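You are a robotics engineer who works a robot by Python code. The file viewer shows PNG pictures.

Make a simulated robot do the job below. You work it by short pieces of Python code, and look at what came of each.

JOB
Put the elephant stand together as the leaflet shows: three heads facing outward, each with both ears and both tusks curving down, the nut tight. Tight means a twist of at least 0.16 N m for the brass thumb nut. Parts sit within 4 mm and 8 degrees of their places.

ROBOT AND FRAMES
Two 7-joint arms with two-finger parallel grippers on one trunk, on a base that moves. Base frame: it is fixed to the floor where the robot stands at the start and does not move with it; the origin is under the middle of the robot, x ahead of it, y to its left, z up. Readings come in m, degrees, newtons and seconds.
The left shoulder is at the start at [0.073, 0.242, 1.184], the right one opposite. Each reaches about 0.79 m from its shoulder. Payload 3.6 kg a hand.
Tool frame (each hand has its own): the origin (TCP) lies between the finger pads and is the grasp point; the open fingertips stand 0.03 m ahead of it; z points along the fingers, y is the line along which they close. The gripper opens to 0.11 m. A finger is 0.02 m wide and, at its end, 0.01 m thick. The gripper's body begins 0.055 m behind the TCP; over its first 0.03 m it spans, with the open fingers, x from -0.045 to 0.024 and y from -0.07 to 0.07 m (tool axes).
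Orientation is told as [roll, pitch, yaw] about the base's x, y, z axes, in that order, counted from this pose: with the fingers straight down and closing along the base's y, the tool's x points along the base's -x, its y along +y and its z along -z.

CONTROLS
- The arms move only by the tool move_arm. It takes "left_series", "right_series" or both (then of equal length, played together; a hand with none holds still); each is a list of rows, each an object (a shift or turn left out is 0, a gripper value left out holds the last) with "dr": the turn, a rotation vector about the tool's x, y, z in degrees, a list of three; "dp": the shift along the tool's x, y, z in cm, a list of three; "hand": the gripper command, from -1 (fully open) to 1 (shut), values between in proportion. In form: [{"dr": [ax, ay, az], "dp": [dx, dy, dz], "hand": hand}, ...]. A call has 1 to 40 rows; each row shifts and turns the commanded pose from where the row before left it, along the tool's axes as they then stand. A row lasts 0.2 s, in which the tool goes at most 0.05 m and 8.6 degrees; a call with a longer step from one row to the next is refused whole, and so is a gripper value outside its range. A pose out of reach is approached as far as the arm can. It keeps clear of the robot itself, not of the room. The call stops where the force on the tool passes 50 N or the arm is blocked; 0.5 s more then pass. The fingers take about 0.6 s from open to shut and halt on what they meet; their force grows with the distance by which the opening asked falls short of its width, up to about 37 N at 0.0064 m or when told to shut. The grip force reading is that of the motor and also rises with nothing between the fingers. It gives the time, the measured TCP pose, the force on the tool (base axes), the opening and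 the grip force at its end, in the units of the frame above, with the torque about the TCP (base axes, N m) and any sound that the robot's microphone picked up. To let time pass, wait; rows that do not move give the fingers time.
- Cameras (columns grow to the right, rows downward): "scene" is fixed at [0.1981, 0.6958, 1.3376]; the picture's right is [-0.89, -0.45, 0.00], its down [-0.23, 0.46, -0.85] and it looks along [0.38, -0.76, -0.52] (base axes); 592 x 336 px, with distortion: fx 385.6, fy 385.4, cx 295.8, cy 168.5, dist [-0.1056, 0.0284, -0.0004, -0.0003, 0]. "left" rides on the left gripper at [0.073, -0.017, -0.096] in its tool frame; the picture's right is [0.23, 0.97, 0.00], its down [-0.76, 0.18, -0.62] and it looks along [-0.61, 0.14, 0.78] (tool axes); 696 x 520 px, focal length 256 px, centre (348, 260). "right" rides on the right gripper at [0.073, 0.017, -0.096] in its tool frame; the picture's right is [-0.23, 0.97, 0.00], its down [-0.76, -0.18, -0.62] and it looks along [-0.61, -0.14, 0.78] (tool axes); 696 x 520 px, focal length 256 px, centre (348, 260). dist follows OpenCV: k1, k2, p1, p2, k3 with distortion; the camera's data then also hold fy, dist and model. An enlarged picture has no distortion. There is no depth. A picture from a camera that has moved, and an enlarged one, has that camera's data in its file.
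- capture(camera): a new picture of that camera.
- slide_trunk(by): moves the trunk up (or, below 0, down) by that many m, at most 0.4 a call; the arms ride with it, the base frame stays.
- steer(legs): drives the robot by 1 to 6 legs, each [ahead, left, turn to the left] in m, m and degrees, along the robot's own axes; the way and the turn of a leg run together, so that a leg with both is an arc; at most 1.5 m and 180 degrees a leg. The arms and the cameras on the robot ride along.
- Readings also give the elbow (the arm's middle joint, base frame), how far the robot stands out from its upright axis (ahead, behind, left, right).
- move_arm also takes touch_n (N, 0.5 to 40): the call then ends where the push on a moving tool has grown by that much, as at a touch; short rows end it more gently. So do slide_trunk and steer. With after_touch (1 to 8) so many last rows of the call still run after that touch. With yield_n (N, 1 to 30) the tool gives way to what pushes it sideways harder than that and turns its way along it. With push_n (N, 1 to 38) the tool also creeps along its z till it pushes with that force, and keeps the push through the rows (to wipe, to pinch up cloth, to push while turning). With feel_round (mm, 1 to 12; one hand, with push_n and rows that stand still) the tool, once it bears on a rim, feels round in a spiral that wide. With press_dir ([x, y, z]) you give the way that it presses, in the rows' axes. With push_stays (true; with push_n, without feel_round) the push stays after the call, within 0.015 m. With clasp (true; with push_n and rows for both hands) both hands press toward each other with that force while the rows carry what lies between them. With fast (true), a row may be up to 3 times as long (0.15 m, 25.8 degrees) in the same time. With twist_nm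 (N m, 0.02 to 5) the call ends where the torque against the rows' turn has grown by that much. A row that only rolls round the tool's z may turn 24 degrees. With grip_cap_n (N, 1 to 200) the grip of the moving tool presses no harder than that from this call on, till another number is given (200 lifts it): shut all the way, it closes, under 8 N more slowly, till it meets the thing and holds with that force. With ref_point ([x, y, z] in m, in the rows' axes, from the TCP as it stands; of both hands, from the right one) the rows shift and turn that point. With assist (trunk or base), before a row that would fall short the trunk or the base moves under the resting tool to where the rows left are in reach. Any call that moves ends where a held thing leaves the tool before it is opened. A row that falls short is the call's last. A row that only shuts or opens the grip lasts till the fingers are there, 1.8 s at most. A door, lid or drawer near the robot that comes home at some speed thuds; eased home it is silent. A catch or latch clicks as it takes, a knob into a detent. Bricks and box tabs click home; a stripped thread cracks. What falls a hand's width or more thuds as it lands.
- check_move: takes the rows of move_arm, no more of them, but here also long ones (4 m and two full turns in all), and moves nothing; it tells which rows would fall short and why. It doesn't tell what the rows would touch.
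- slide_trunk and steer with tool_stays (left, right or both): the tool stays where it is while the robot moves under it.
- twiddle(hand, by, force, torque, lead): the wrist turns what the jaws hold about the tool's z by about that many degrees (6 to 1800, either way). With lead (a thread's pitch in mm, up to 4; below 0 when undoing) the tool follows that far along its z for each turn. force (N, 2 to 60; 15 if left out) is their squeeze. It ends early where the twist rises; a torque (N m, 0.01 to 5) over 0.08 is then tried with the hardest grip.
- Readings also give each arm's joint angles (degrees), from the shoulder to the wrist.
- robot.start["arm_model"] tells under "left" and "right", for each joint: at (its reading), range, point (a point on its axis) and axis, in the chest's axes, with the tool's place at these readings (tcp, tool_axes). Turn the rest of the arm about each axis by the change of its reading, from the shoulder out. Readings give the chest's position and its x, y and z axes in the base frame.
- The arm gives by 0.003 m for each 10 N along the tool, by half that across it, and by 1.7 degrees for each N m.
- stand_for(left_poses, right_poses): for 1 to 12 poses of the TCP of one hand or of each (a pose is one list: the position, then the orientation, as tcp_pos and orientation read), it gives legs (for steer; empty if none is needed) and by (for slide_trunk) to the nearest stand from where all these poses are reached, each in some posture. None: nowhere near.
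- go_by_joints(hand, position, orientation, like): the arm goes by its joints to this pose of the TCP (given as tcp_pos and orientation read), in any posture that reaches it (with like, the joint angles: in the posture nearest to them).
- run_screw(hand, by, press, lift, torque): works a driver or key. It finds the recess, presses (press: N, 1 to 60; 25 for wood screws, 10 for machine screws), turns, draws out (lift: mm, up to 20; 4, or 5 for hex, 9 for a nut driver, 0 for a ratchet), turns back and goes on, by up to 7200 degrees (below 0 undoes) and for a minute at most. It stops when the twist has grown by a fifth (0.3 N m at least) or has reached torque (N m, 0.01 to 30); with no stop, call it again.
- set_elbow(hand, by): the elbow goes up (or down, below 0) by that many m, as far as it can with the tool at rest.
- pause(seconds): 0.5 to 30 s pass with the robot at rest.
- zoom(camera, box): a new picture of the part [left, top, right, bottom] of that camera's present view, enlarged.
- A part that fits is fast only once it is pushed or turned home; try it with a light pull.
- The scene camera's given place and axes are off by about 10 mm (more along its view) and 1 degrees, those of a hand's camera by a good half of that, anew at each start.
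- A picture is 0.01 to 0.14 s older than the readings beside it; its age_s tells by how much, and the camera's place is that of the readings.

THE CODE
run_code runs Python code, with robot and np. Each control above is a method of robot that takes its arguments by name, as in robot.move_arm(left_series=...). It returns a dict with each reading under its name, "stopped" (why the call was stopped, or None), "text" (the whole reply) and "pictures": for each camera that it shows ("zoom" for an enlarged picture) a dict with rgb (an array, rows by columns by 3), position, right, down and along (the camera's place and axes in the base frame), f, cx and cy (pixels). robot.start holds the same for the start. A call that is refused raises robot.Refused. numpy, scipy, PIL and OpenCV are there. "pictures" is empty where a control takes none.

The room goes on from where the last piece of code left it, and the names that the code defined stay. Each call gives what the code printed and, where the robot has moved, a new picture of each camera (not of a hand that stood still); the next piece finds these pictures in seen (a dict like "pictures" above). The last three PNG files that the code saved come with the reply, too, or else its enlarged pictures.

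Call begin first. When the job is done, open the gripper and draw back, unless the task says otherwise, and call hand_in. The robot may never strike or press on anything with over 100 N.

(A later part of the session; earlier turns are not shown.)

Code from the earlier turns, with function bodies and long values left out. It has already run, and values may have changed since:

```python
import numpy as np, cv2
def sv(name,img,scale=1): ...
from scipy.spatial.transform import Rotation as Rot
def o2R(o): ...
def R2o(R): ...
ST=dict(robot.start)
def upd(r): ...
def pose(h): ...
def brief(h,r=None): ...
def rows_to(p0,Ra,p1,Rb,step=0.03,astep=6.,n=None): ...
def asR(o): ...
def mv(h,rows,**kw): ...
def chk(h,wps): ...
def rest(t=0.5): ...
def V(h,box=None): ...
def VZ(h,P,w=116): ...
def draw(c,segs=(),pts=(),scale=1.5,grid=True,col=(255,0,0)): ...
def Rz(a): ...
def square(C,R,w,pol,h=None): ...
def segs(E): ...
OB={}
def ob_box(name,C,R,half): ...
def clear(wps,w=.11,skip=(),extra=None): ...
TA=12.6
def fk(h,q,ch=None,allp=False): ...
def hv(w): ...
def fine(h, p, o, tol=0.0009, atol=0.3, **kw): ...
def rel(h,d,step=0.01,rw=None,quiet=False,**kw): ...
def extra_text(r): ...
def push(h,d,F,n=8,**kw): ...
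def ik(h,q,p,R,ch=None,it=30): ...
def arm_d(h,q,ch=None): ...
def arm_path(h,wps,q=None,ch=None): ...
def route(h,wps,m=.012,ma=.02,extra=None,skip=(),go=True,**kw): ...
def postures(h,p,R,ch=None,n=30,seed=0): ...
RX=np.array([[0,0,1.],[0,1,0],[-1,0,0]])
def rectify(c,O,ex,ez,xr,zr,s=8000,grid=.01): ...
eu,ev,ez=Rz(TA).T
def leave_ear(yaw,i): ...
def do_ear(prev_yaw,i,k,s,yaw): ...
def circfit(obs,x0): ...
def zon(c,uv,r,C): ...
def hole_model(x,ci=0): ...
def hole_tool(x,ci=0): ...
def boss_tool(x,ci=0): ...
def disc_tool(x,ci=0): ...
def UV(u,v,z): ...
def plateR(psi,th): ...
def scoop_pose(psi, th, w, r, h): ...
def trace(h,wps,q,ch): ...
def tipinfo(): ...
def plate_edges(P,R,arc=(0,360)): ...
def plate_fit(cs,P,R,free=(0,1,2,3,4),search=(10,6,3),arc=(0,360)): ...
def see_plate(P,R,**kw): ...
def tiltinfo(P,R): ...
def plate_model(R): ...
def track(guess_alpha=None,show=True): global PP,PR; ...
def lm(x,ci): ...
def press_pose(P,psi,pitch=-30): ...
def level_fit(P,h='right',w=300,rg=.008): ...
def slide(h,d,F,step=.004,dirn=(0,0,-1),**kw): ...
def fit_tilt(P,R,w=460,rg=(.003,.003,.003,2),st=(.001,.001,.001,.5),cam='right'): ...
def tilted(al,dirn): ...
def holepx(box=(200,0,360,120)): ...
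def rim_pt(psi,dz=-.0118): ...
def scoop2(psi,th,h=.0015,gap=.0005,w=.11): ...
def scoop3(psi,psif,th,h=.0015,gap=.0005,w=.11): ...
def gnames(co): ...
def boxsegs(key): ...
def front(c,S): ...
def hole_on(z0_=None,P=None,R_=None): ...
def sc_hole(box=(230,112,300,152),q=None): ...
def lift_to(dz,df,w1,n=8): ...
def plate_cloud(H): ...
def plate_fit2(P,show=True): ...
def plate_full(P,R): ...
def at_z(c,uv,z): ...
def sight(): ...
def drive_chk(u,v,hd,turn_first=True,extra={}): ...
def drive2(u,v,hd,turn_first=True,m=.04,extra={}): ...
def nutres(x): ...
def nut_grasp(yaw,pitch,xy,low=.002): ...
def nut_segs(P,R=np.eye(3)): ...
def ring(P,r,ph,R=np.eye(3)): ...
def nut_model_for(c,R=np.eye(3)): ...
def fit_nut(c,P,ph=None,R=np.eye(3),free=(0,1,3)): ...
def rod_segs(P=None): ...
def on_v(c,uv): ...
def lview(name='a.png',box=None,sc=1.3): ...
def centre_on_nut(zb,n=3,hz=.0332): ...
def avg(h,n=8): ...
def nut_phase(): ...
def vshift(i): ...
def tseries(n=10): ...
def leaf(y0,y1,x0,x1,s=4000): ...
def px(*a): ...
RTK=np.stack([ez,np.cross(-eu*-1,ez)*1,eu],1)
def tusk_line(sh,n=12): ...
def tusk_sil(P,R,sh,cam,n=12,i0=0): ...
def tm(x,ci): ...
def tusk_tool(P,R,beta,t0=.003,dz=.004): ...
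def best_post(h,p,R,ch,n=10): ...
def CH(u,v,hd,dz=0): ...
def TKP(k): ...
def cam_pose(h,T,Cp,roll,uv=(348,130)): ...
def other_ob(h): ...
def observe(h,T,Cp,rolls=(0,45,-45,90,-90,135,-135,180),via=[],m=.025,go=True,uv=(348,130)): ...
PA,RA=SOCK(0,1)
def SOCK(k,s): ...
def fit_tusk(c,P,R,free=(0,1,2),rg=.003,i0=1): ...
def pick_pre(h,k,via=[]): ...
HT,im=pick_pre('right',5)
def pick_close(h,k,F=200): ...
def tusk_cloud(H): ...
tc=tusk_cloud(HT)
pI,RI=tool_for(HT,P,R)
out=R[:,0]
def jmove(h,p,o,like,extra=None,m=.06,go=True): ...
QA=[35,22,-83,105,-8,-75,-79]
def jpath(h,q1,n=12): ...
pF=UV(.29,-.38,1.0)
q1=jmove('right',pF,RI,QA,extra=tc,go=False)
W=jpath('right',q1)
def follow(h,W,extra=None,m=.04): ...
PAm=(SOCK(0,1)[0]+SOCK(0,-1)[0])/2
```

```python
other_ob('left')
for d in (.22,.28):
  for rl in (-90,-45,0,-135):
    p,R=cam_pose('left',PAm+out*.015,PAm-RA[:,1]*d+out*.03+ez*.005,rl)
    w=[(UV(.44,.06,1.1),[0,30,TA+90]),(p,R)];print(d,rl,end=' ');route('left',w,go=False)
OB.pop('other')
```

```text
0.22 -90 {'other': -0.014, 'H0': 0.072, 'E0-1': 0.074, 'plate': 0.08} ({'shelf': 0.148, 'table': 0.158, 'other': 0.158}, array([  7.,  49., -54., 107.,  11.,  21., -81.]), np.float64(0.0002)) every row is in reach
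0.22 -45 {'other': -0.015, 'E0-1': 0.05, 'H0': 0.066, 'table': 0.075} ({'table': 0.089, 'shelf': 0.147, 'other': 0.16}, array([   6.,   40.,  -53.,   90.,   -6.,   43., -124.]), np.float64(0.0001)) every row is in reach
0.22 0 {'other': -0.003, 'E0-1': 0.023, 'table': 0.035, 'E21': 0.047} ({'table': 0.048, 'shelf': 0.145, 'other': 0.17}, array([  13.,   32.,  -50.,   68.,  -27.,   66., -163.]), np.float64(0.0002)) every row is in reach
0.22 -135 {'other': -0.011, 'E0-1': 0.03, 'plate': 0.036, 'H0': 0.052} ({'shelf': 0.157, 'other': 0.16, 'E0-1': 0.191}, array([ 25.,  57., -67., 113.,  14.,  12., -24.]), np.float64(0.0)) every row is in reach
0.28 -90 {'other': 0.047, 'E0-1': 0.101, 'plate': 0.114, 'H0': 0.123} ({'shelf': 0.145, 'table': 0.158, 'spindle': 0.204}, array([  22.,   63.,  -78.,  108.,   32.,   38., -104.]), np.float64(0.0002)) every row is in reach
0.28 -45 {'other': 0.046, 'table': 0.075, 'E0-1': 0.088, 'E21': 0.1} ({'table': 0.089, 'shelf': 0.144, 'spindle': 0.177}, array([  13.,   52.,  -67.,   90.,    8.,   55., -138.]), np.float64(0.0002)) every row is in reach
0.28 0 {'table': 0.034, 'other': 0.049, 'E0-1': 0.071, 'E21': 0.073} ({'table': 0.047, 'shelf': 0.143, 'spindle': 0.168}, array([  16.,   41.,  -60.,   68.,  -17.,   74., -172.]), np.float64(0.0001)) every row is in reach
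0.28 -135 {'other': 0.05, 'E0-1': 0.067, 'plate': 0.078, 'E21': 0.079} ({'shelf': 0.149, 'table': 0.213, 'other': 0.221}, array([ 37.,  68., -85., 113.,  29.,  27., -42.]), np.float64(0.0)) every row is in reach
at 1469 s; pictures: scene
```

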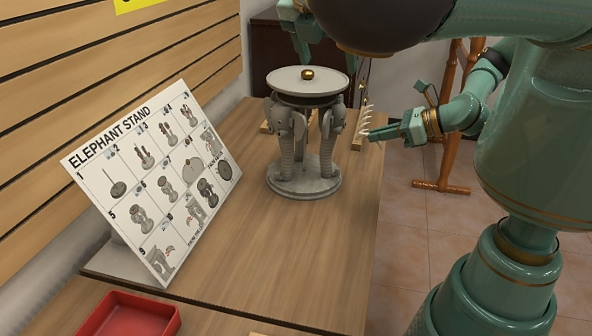

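```python
b=observe('left',PAm+out*.015,PAm-RA[:,1]*.28+out*.03+ez*.005,via=[(UV(.44,.06,1.1),[0,30,TA+90])],rolls=(-90,))
PEG=.016
def peg_edges(P,R,L=PEG,w=.0078):
    E=[]
    for a,b in[(1,1),(-1,1),(-1,-1),(1,-1)]: E.append((P+R@[0,a*w/2,b*w/2],P+R@[-L,a*w/2,b*w/2],P+R@[-L/2,0,0],0))
    return E+square(P+R@[-L,0,0],R@RX,w,0)
fine('right',pI+out*(PEG+.008),RI,tol=.001)
def side_view(ho,P,R,w=110,xr=(-.02,.06),zr=(-.03,.02),s=12000):
    z=VZ(ho,P+R[:,0]*.015,w);return z,rectify(z,P,R[:,0],R[:,2],xr,zr,s=s,grid=.005)
P,R=SOCK(0,-1)
zs,im=side_view('left',P,R);sv('s.png',im)
c=VZ('right',P+out*.01,100);p,Rt=c['tcp'];sv('o.png',draw(c,segs(peg_edges(p+Rt@HT[0],Rt@HT[1]))+segs(square(P,R@RX,.0086,1)),scale=1.4))
```

```text
[(0.047, -90)]
left at [0.3705 0.0458 0.9539] [87.0, -0.1, -159.8] q [22.6, 63.0, -78.9, 107.8, 32.3, 38.8, -104.0] arm shelf 0.148 hand {'other': 0.047, 'E0-1': 0.101, 'plate': 0.114, 'H0': 0.123}
fine err mm [0.8475 0.0012 1.0384] deg [-0.09  0.19 -0.18]
at 1478 s; pictures: scene, right, left, s.png, o.png
```

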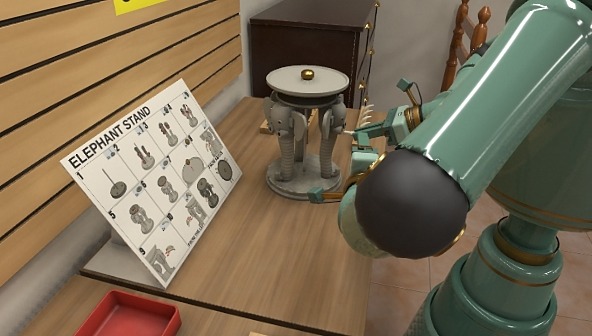

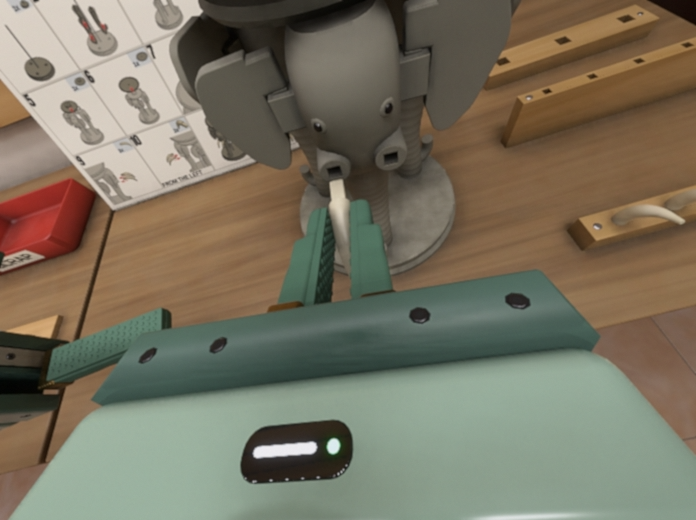

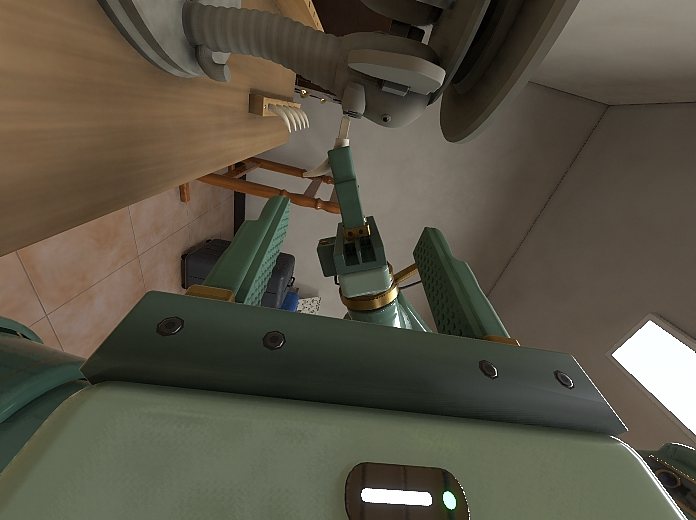

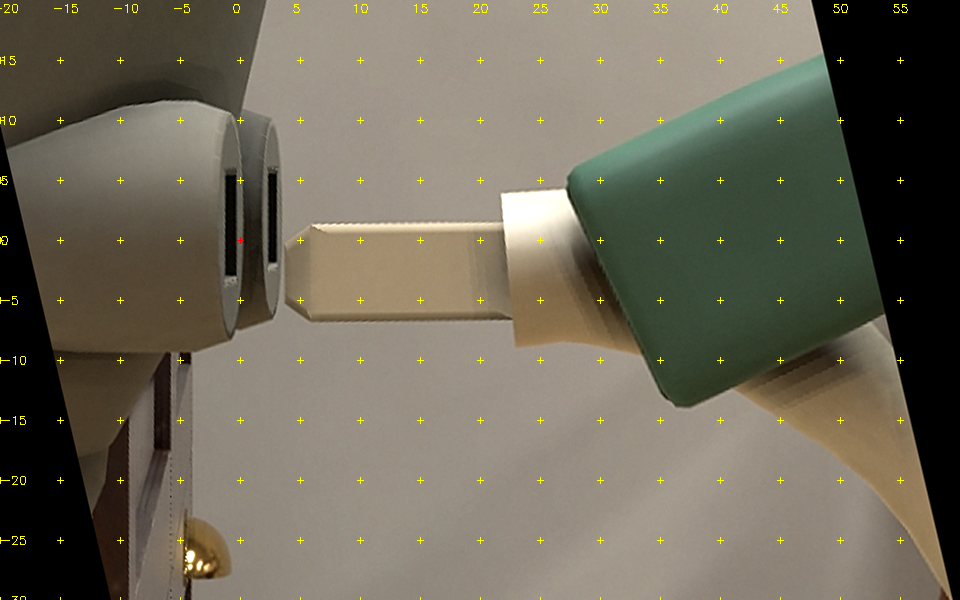

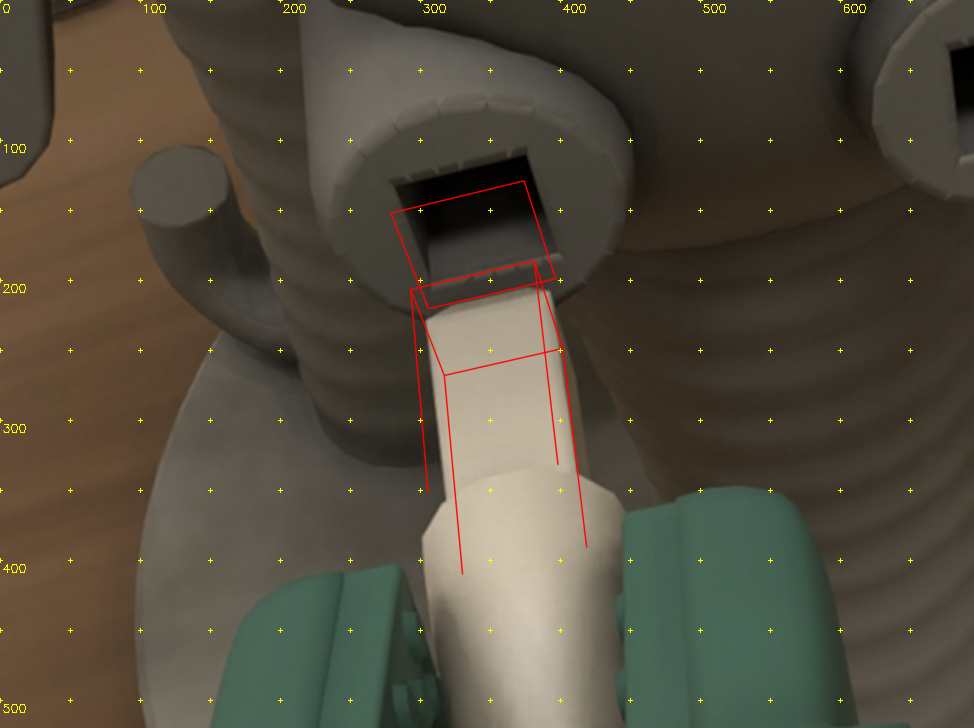

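```python
PEG=.0186
def both(h,P,R,zt=0.,name='v.png',side=True):
    rest(.5);ims=[]
    ho='left' if h=='right' else 'right'
    if side:
        z=VZ(ho,P+R[:,0]*.012,90);a=rectify(z,P,R[:,0],R[:,2],(-.012,.036),(-.014,.014),s=16000,grid=.005);ims.append(a)
    c=VZ(h,P+R[:,0]*.008,100);b=rectify(c,P+R[:,2]*(zt+.0041),R[:,0],R[:,1],(-.012,.036),(-.014,.014),s=16000,grid=.005);ims.append(b)
    sv(name,np.vstack(ims));return c
rel('right',[0,0,.0037]-out*.0015,step=.002)
c=both('right',P,R,.001)
```

```text
right p [ 0.4059 -0.1048  0.9453] o [0.5, 64.7, -173.2] F [0.8, -0.4, 0.6] T [0.0, -0.01, 0.04] w 0.0117 g 34.3 stop: None
at 1479 s; pictures: scene, right, v.png
```

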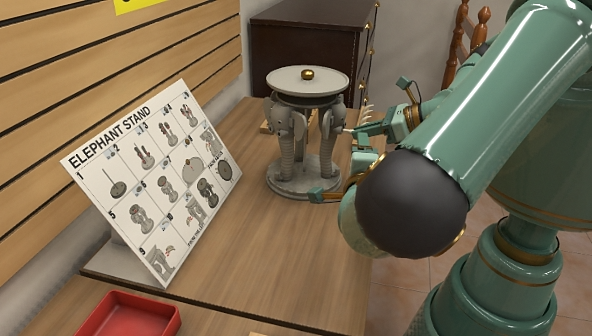

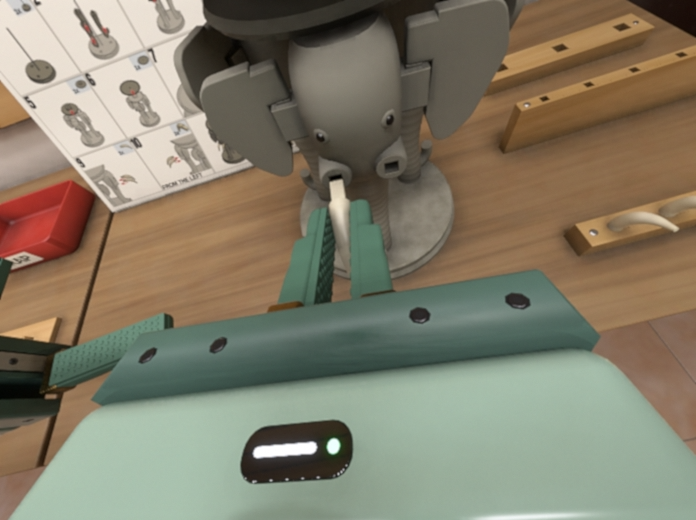

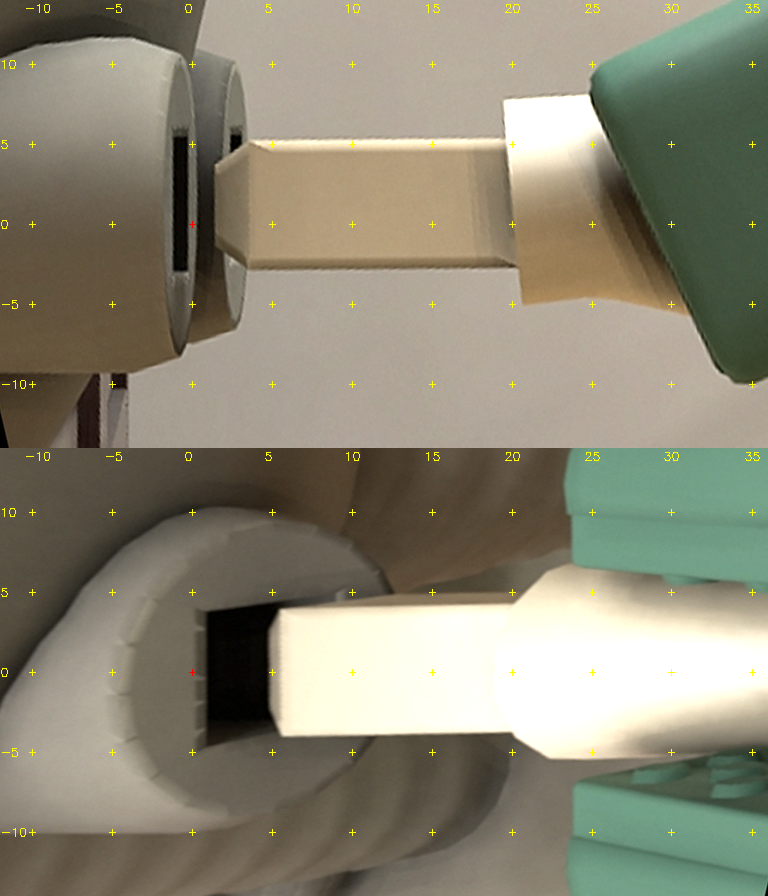

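```python
rel('right',-R[:,1]*.0004-out*.0015,step=.001,quiet=True)
def adv(h,d,F,out):
    p0=V(h)['tcp'][0];r=rel(h,-out*d,step=.001,touch_n=F,quiet=True);rest(.7);p1=V(h)['tcp'][0]
    Rr=np.stack([out,np.cross(ez,out),ez],1);print('moved',((p1-p0)@Rr*1000).round(1),'F(out,lat,up)',(np.array(ST[h+'_mean force'])@Rr).round(1),'T',(np.array(ST[h+'_wrist_torque'])@Rr).round(2),'STOP' if r['stopped'] else '',[t for t in extra_text(r) if 'sound' in t or 'click' in t]);return r
r=adv('right',.008,3,out)
c=both('right',P,R,.001)
```

```text
moved [-4.1 -1.  -0.9] F(out,lat,up) [-0.3  0.3  1.2] T [ 0.03  0.06 -0.03] STOP []
at 1482 s; pictures: scene, right, v.png
```

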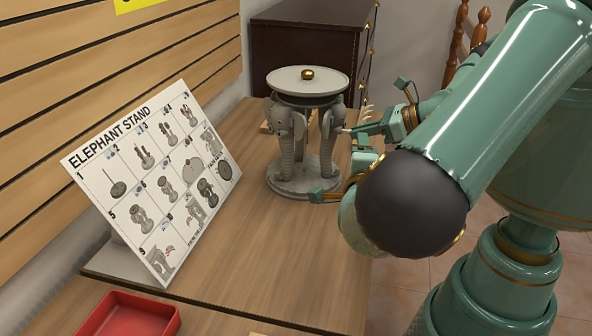

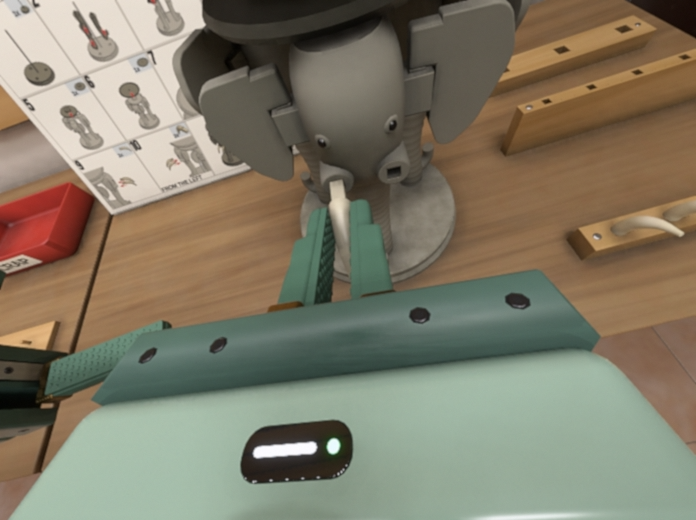

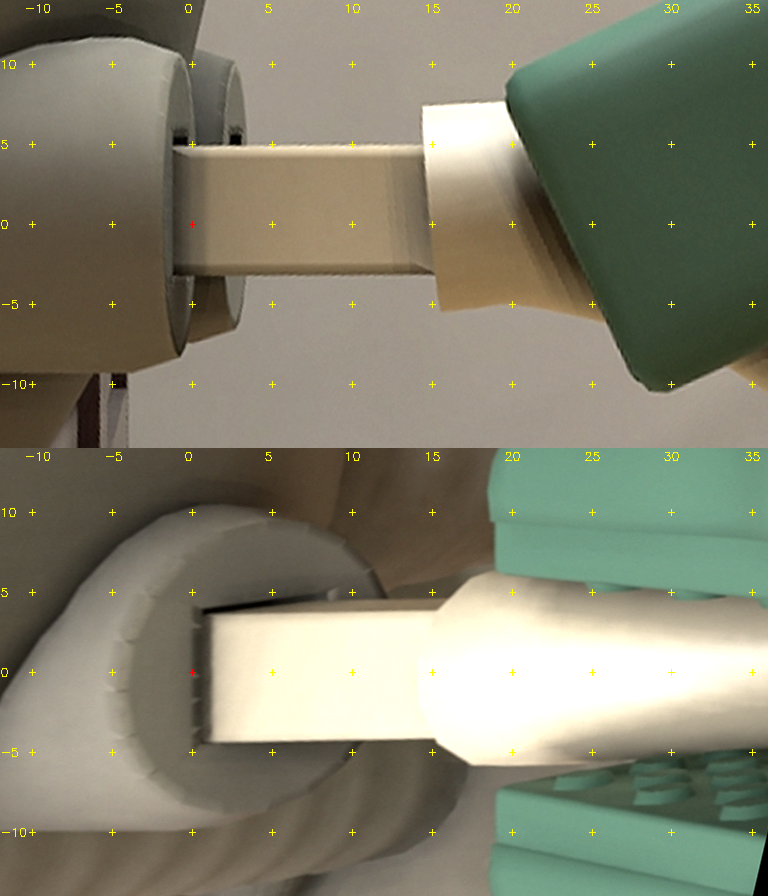

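```python
rel('right',[0,0,.0003],step=.001,quiet=True)
r=adv('right',.007,4,out)
if not r['stopped']: r=adv('right',.006,4,out)
c=both('right',P,R,.001)
```

```text
moved [-5.8 -0.1 -0.7] F(out,lat,up) [-0.3 -0.2 -0.6] T [-0.05 -0.02  0.01]  []
moved [-6.7 -0.6  0.8] F(out,lat,up) [-0.   1.1  0.1] T [ 0.01  0.02 -0.07]  []
at 1488 s; pictures: scene, right, v.png
```

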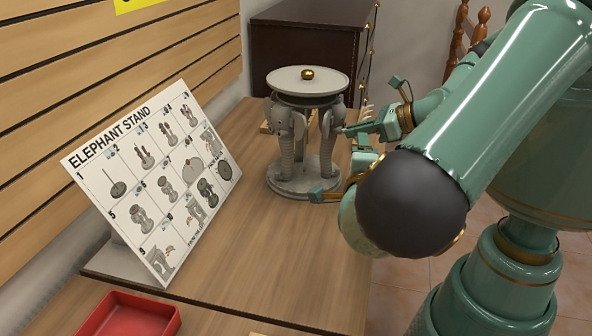

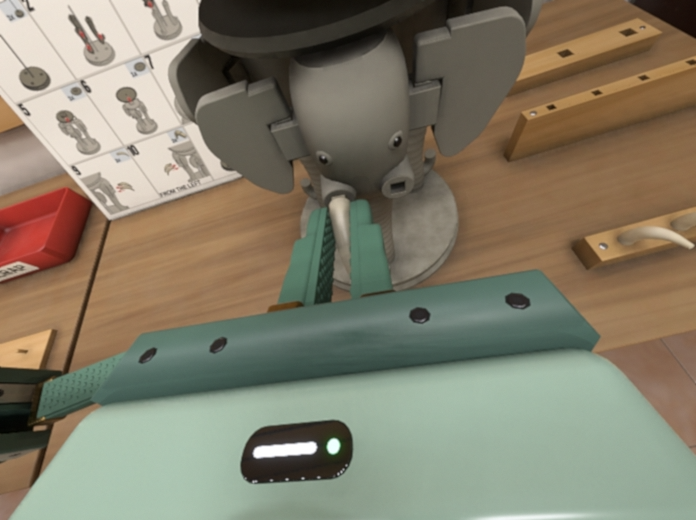

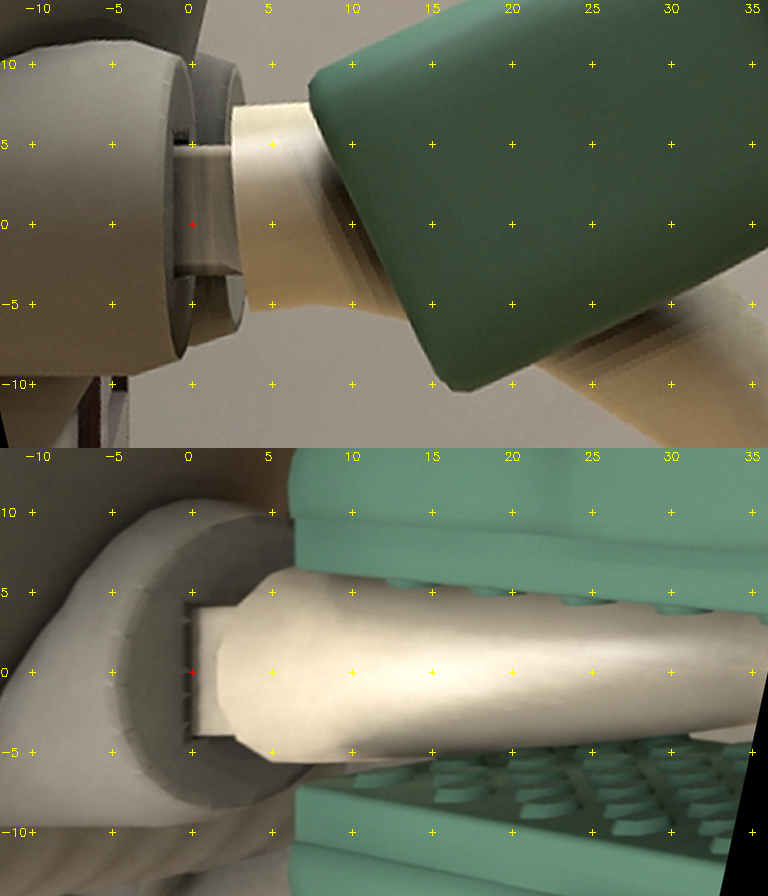

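```python
r=adv('right',.006,4,out)
c=both('right',P,R,.001)
```

```text
moved [-2.9 -0.2 -0.2] F(out,lat,up) [ 1.3  0.7 -0.6] T [ 0.02 -0.03 -0.02] STOP []
at 1491 s; pictures: scene, right, v.png
```

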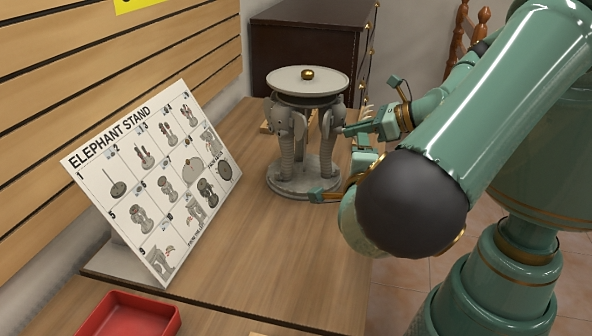

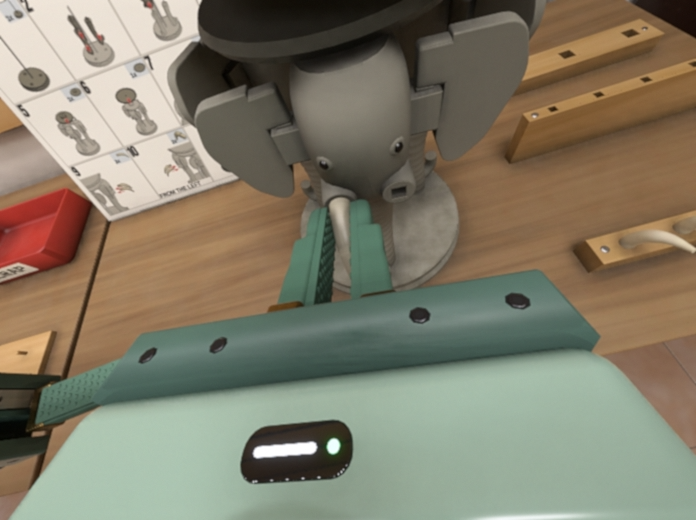

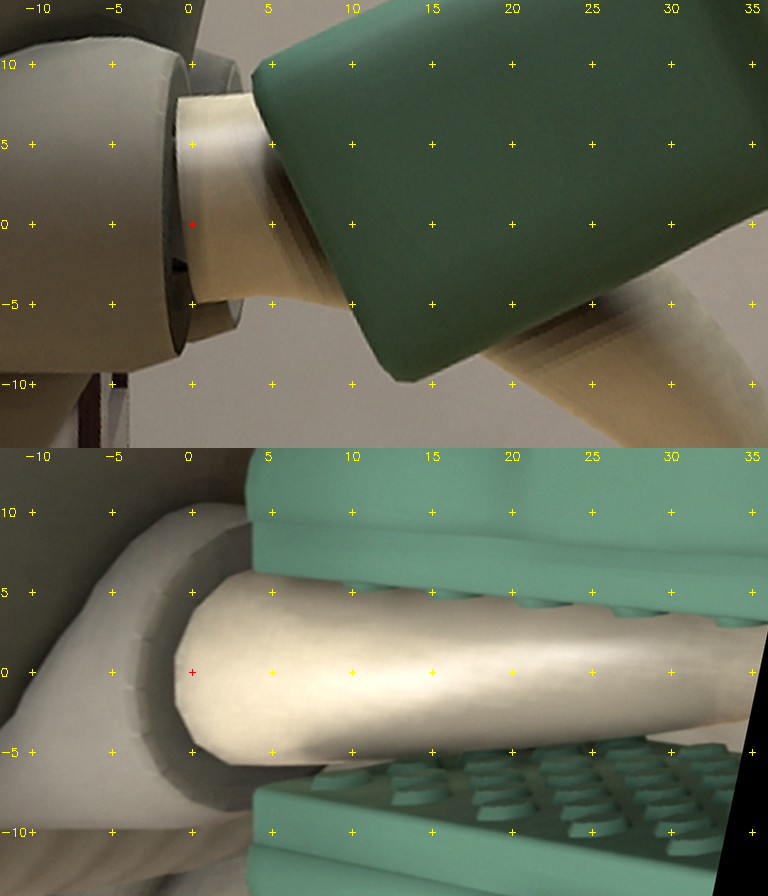

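```python
Rr=np.stack([out,np.cross(ez,out),ez],1)
r=push('right',-out,6,n=12);print(np.array(ST['right_mean force'])@Rr,[k for k in r if 'sound' in k]);c=both('right',P,R,.001,name='v1.png')
r=adv('right',-.004,9,out);c=both('right',P,R,.001,name='v2.png')
```

```text
push moved [ 0.2  0.1 -0.1] ['stops so far: 1, the hardest at 73 N']
right p [ 0.4257 -0.1022  0.9462] o [0.6, 64.6, -173.3] F [-5.4, -1.1, 0.9] T [-0.01, 0.06, -0.03] w 0.0117 g 34.2 stop: None
[5.3449 0.0267 0.37  ] []
moved [ 0.8  0.8 -0.5] F(out,lat,up) [-0.  -1.   0.5] T [-0.01  0.05  0.07]  []
at 1497 s; pictures: scene, v1.png, v2.png
```

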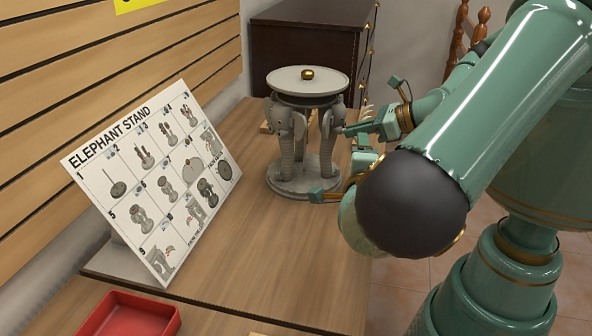

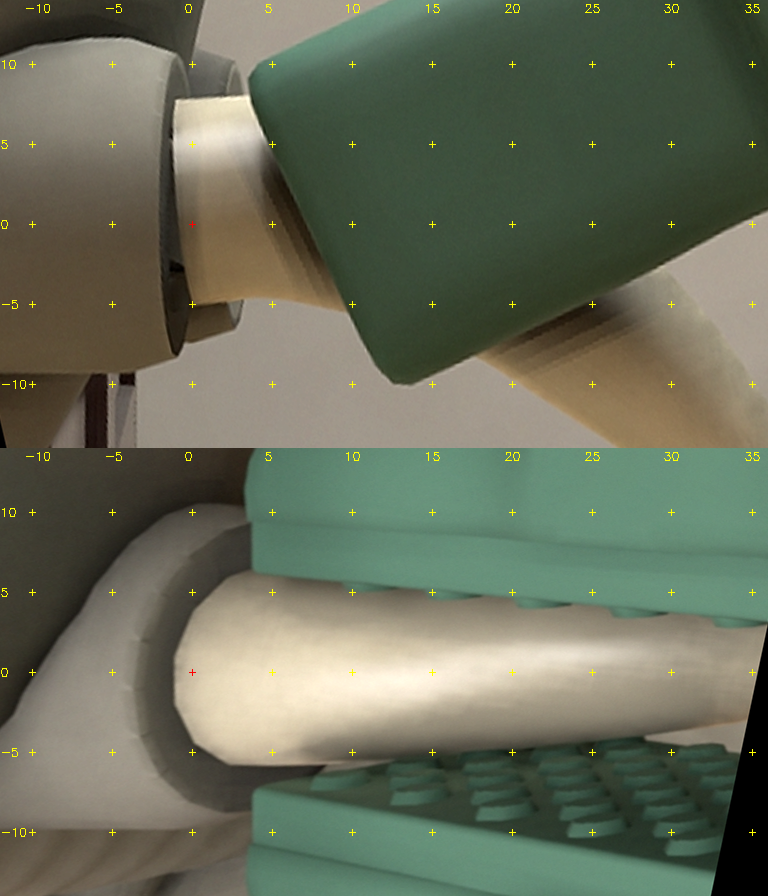

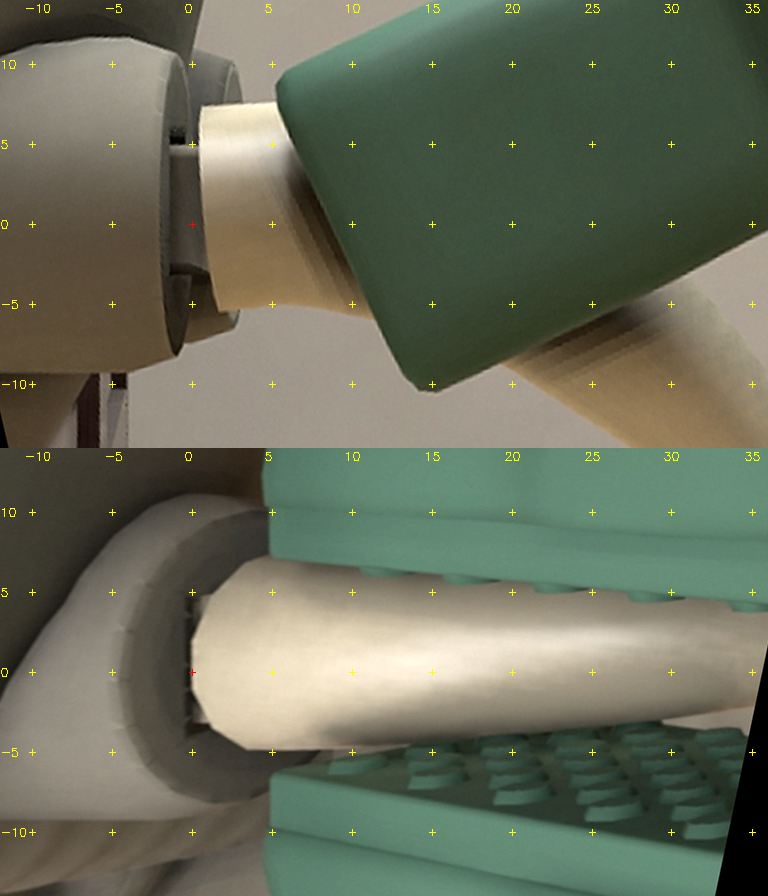

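```python
r=adv('right',.003,14,out);r=adv('right',.002,14,out);c=both('right',P,R,.001,name='v1.png')
r=adv('right',.002,14,out);print(r['text'][-300:]);c=both('right',P,R,.001,name='v2.png')
```

```text
moved [-1.5  0.5  0.4] F(out,lat,up) [ 3.4 -1.3  0.6] T [-0.   -0.02  0.01]  []
moved [-0.3 -0.4  0.6] F(out,lat,up) [ 7.9 -1.  -0.6] T [-0.01 -0.09  0.  ]  []
moved [-0.6 -0.5 -0.2] F(out,lat,up) [10.8 -1.7 -0.5] T [-0.03 -0.1   0.01]  []
k travel left (down, up): [-0.425, 0.338]
robot x, y, heading: [0.0085, -0.0443, -12.6]
stands out: [0.451, 0.304, 0.576, 0.358]
chest position: [0.0311, -0.0514, 1.3127]
chest axes: [[0.9741, -0.2186, -0.0579], [0.219, 0.9757, 0.0001], [0.0565, -0.0128, 0.9983]]
stops so far: 1, the hardest at 73 N
at 1502 s; pictures: scene, v1.png, v2.png
```

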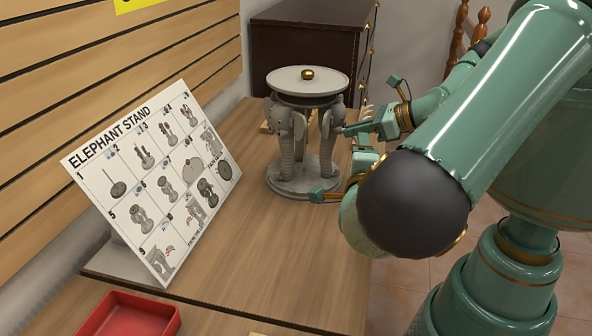

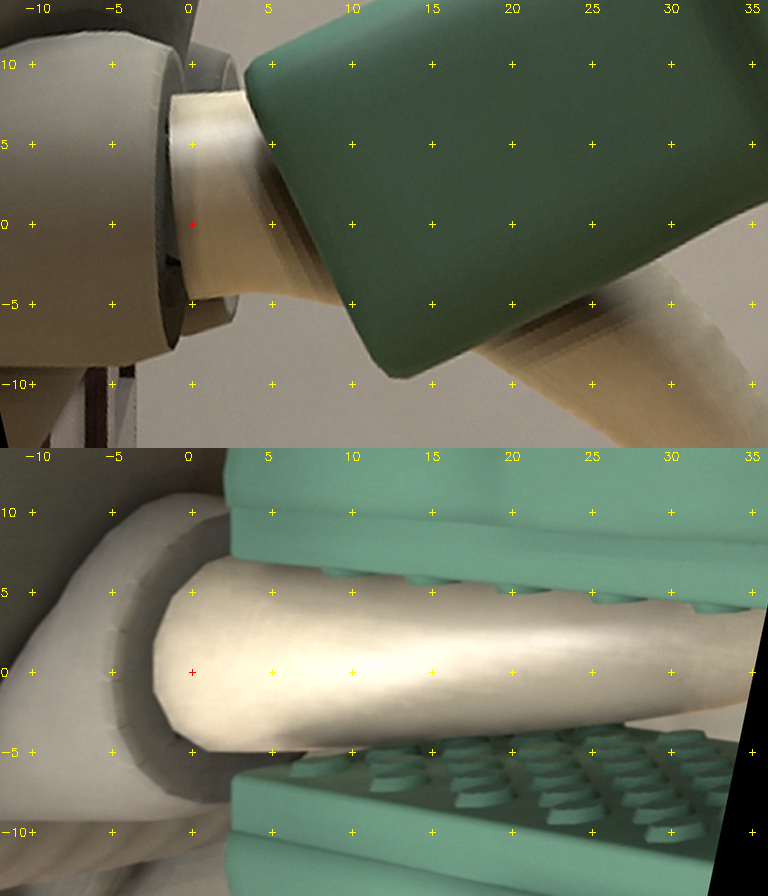

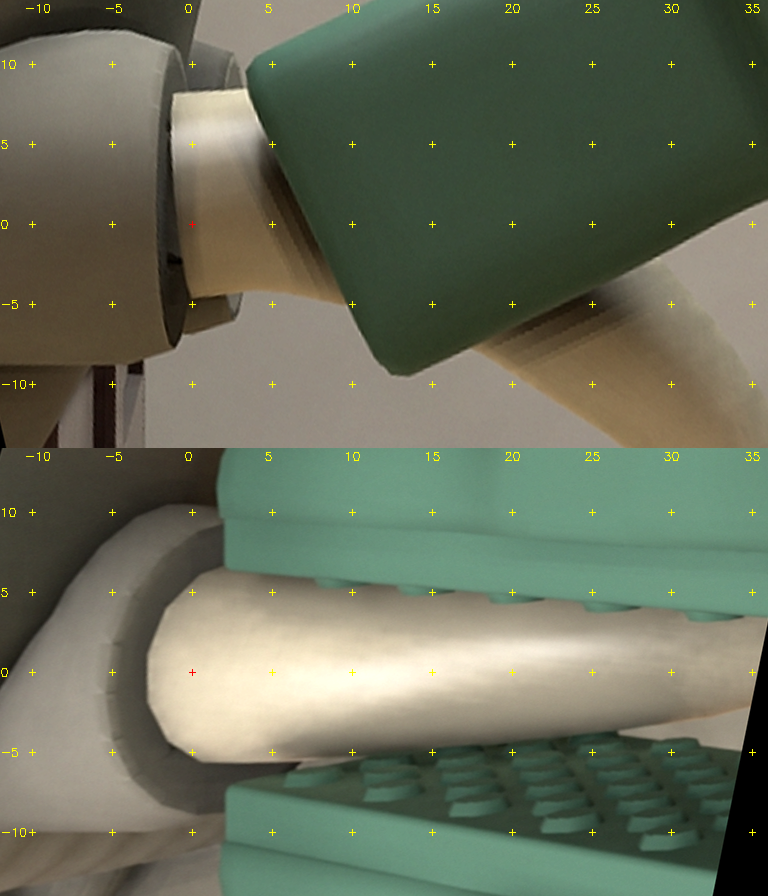

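```python
r=adv('right',.002,14,out);c=both('right',P,R,.001,name='v1.png')
F_=np.array(ST['right_mean force'])@out
r=adv('right',-(F_/2900+.002),30,out);c=both('right',P,R,.001,name='v2.png')
```

```text
moved [0.1 0.2 0.5] F(out,lat,up) [13.5  0.1  2.1] T [ 0.02 -0.07 -0.06]  []
moved [ 0.3  0.2 -1. ] F(out,lat,up) [-0.  -2.8  0.3] T [0.01 0.03 0.09]  []
at 1507 s; pictures: scene, v1.png, v2.png
```

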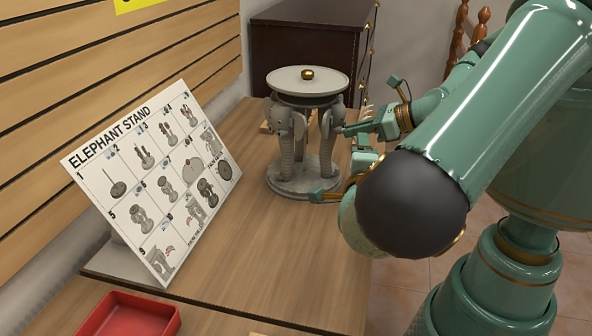

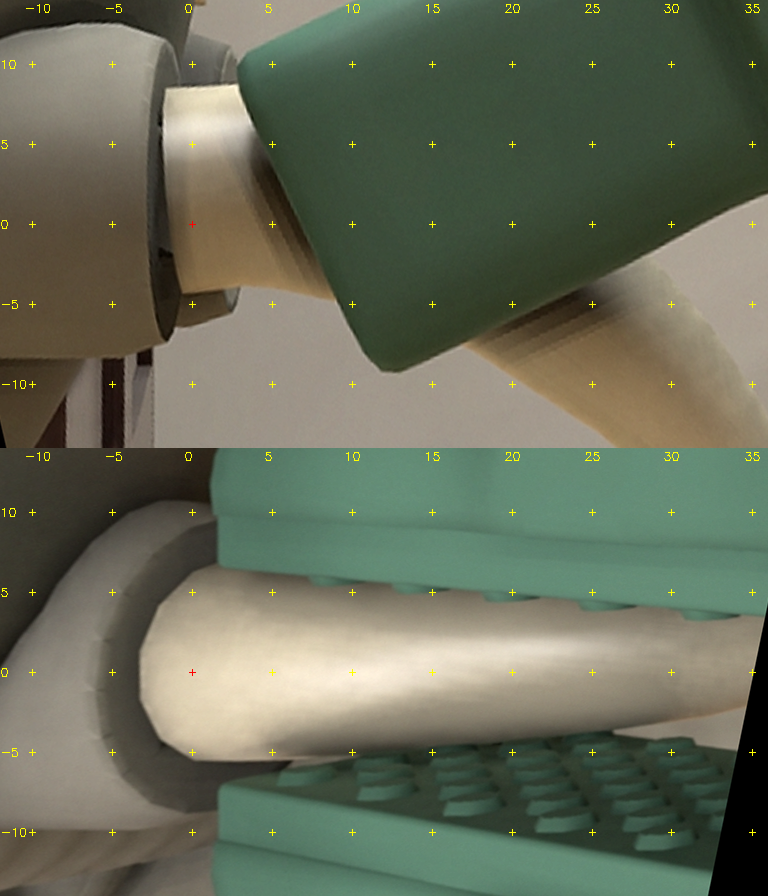

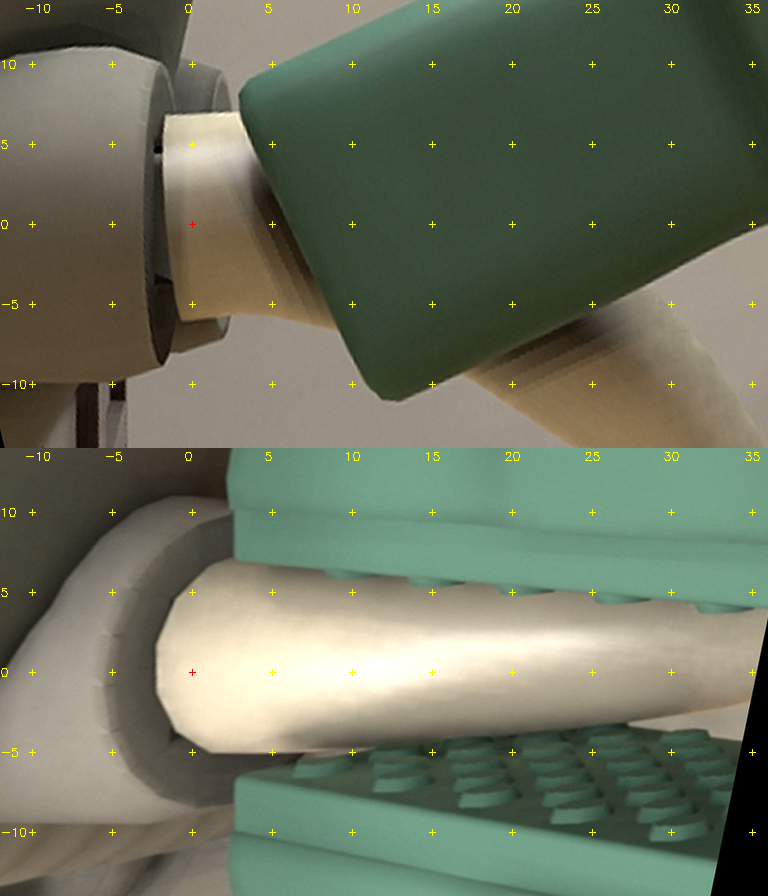

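```python
rel('right',-Rr[:,1]*.0005,step=.001,quiet=True)
r=adv('right',-.002,6,out);c=both('right',P,R,.001,name='v2.png')
```

```text
moved [2.  0.5 0.4] F(out,lat,up) [-0.3 -0.3 -0. ] T [ 0.02 -0.03  0.  ]  []
at 1510 s; pictures: scene, v2.png
```

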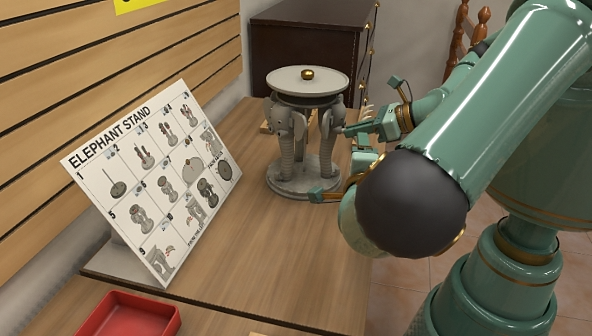

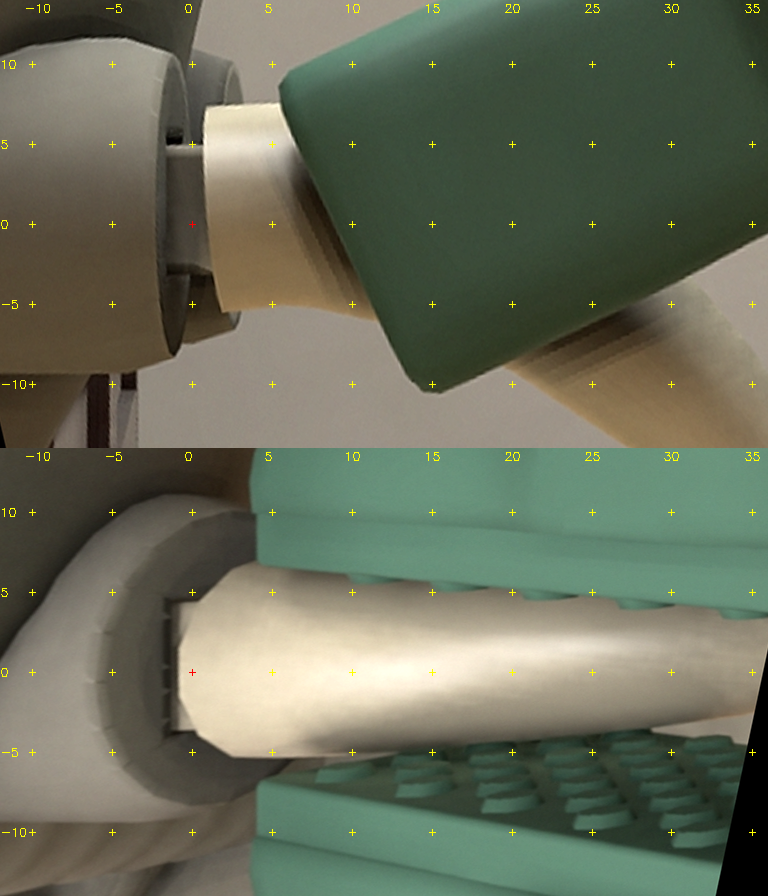

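```python
def home_release(h,P,R):
    out=R[:,0];Rr=np.stack([out,np.cross(ez,out),ez],1)
    push(h,-out,3.5,n=10);print('F',(np.array(ST[h+'_mean force'])@Rr).round(1))
    mv(h,[{'hand':1},{},{}],grip_cap_n=8)
    mv(h,[{'hand':hv(.016)},{},{'hand':hv(.021)},{},{}],grip_cap_n=200);rest(.5)
    rel(h,out*.012,step=.003,quiet=True);rel(h,out*.045,step=.01,touch_n=3)
r=adv('right',.004,3,out)
home_release('right',P,R)
zs,im=side_view('left',P,R,xr=(-.02,.06),zr=(-.04,.02));sv('s.png',im)
sv('o.png',VZ('right',P+out*.01,140)['rgb'])
```

```text
moved [-1.7  0.4 -1.4] F(out,lat,up) [0.8 0.4 1.1] T [0.05 0.02 0.01] STOP []
push moved [ 0.  -0.1  0. ] ['stops so far: 1, the hardest at 73 N']
right p [ 0.4267 -0.1033  0.9442] o [0.0, 64.9, -173.7] F [-3.3, -0.8, 0.8] T [-0.03, 0.0, 0.0] w 0.0117 g 34.4 stop: None
F [3.3 0.1 1.2]
right p [ 0.3719 -0.1091  0.9433] o [0.0, 64.9, -173.7] F [-1.0, 0.0, -0.6] T [0.02, 0.01, 0.01] w 0.0211 g 0.1 stop: None
at 1521 s; pictures: scene, right, s.png, o.png
```

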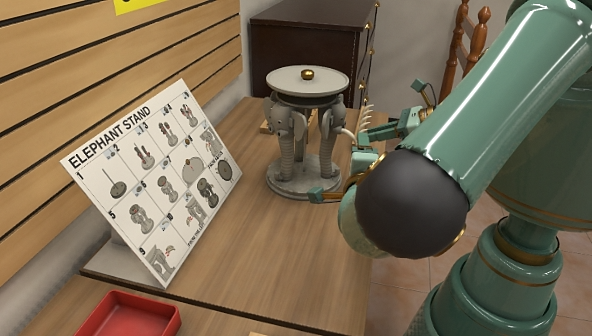

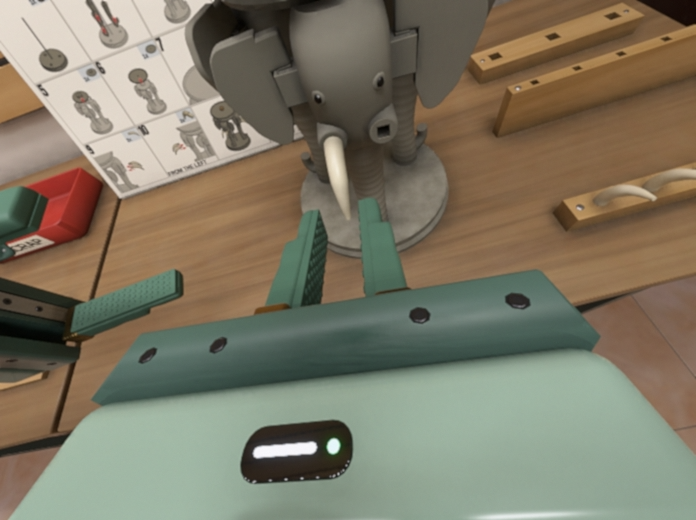

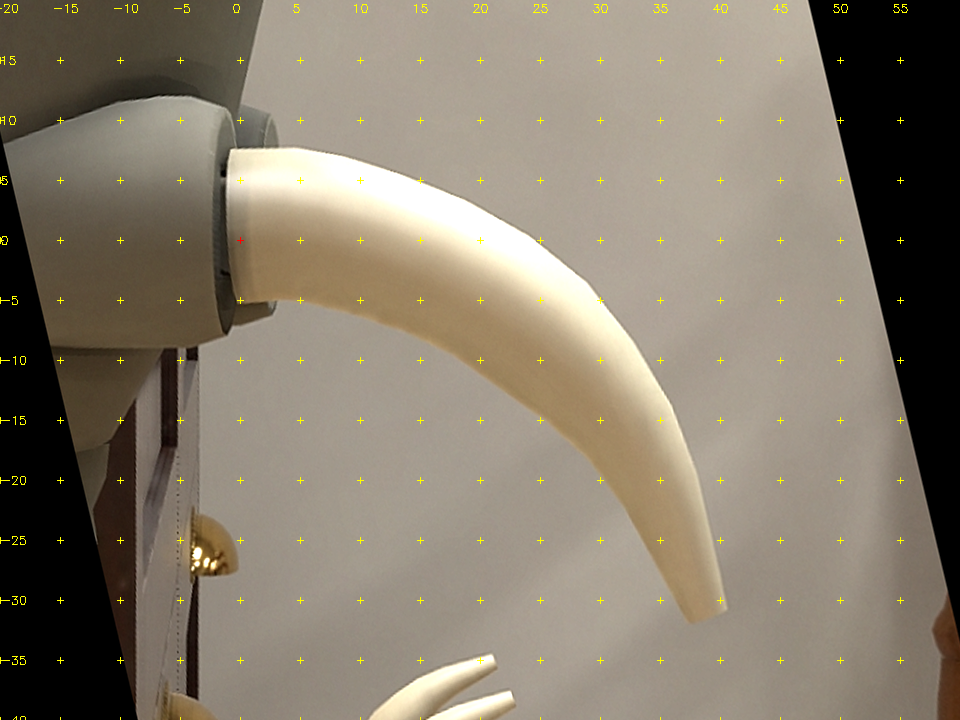

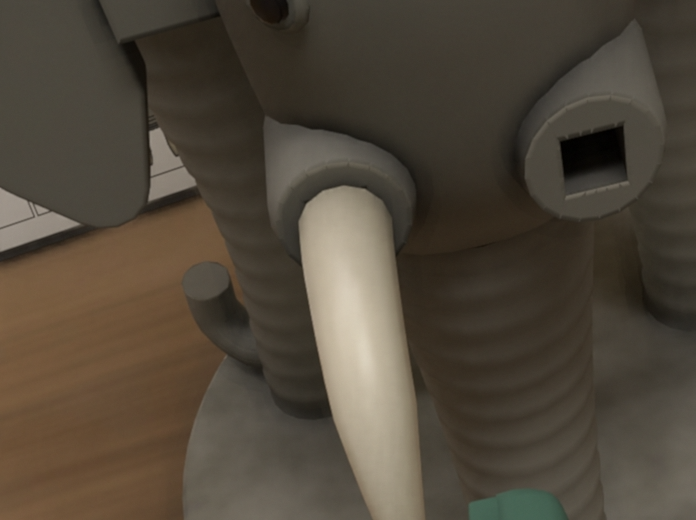

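```python
def ob_tusk(name,P,R): ob_box(name,P+R@[.021,0,-.013],R,[.021,.0065,.021])
ob_tusk('U0-1',*SOCK(0,-1))
for st in [(.066,-.168,0),(.07,-.3,20),(.05,-.3,0),(.0,-.35,0)]:
    ch=CH(*st)
    for k in (4,2):
        p,R=tusk_tool(TKP(k),RTK,25)
        ps=[a for a in postures('right',p,R,ch,n=16) if a[2][5]<0]
        a=max(ps,key=lambda a:min(a[0]*400,a[3])) if ps else None
        print(st,k,a and (round(a[0],3),a[1],a[2].round(0),round(a[3])))
```

```text
(0.066, -0.168, 0) 4 (0.129, 'ears', array([  35.,   49.,  -51.,   58.,  100., -107., -144.]), 28)
(0.066, -0.168, 0) 2 (0.129, 'ears', array([  32.,   45.,  -52.,   73.,  100., -112., -125.]), 47)
(0.07, -0.3, 20) 4 (0.089, 'cab', array([   8.,   70.,  -49.,   92.,  103.,  -83., -123.]), 49)
(0.07, -0.3, 20) 2 (0.125, 'cab', array([  43.,   65.,  -89.,   98.,  103.,  -75., -108.]), 46)
(0.05, -0.3, 0) 4 (0.119, 'cab', array([  32.,   39.,  -46.,   71.,   98., -119., -120.]), 45)
(0.05, -0.3, 0) 2 (0.129, 'ears', array([  27.,   24.,  -37.,   75.,   93., -133., -105.]), 31)
(0.0, -0.35, 0) 4 (0.129, 'ears', array([ 67., -20., 111.,  57., -76., -85., 169.]), 3)
(0.0, -0.35, 0) 2 (0.129, 'ears', array([  38.,   15.,  -43.,   58.,   89., -127., -110.]), 37)
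at 1521 s; pictures: none, as the robot has not moved
```

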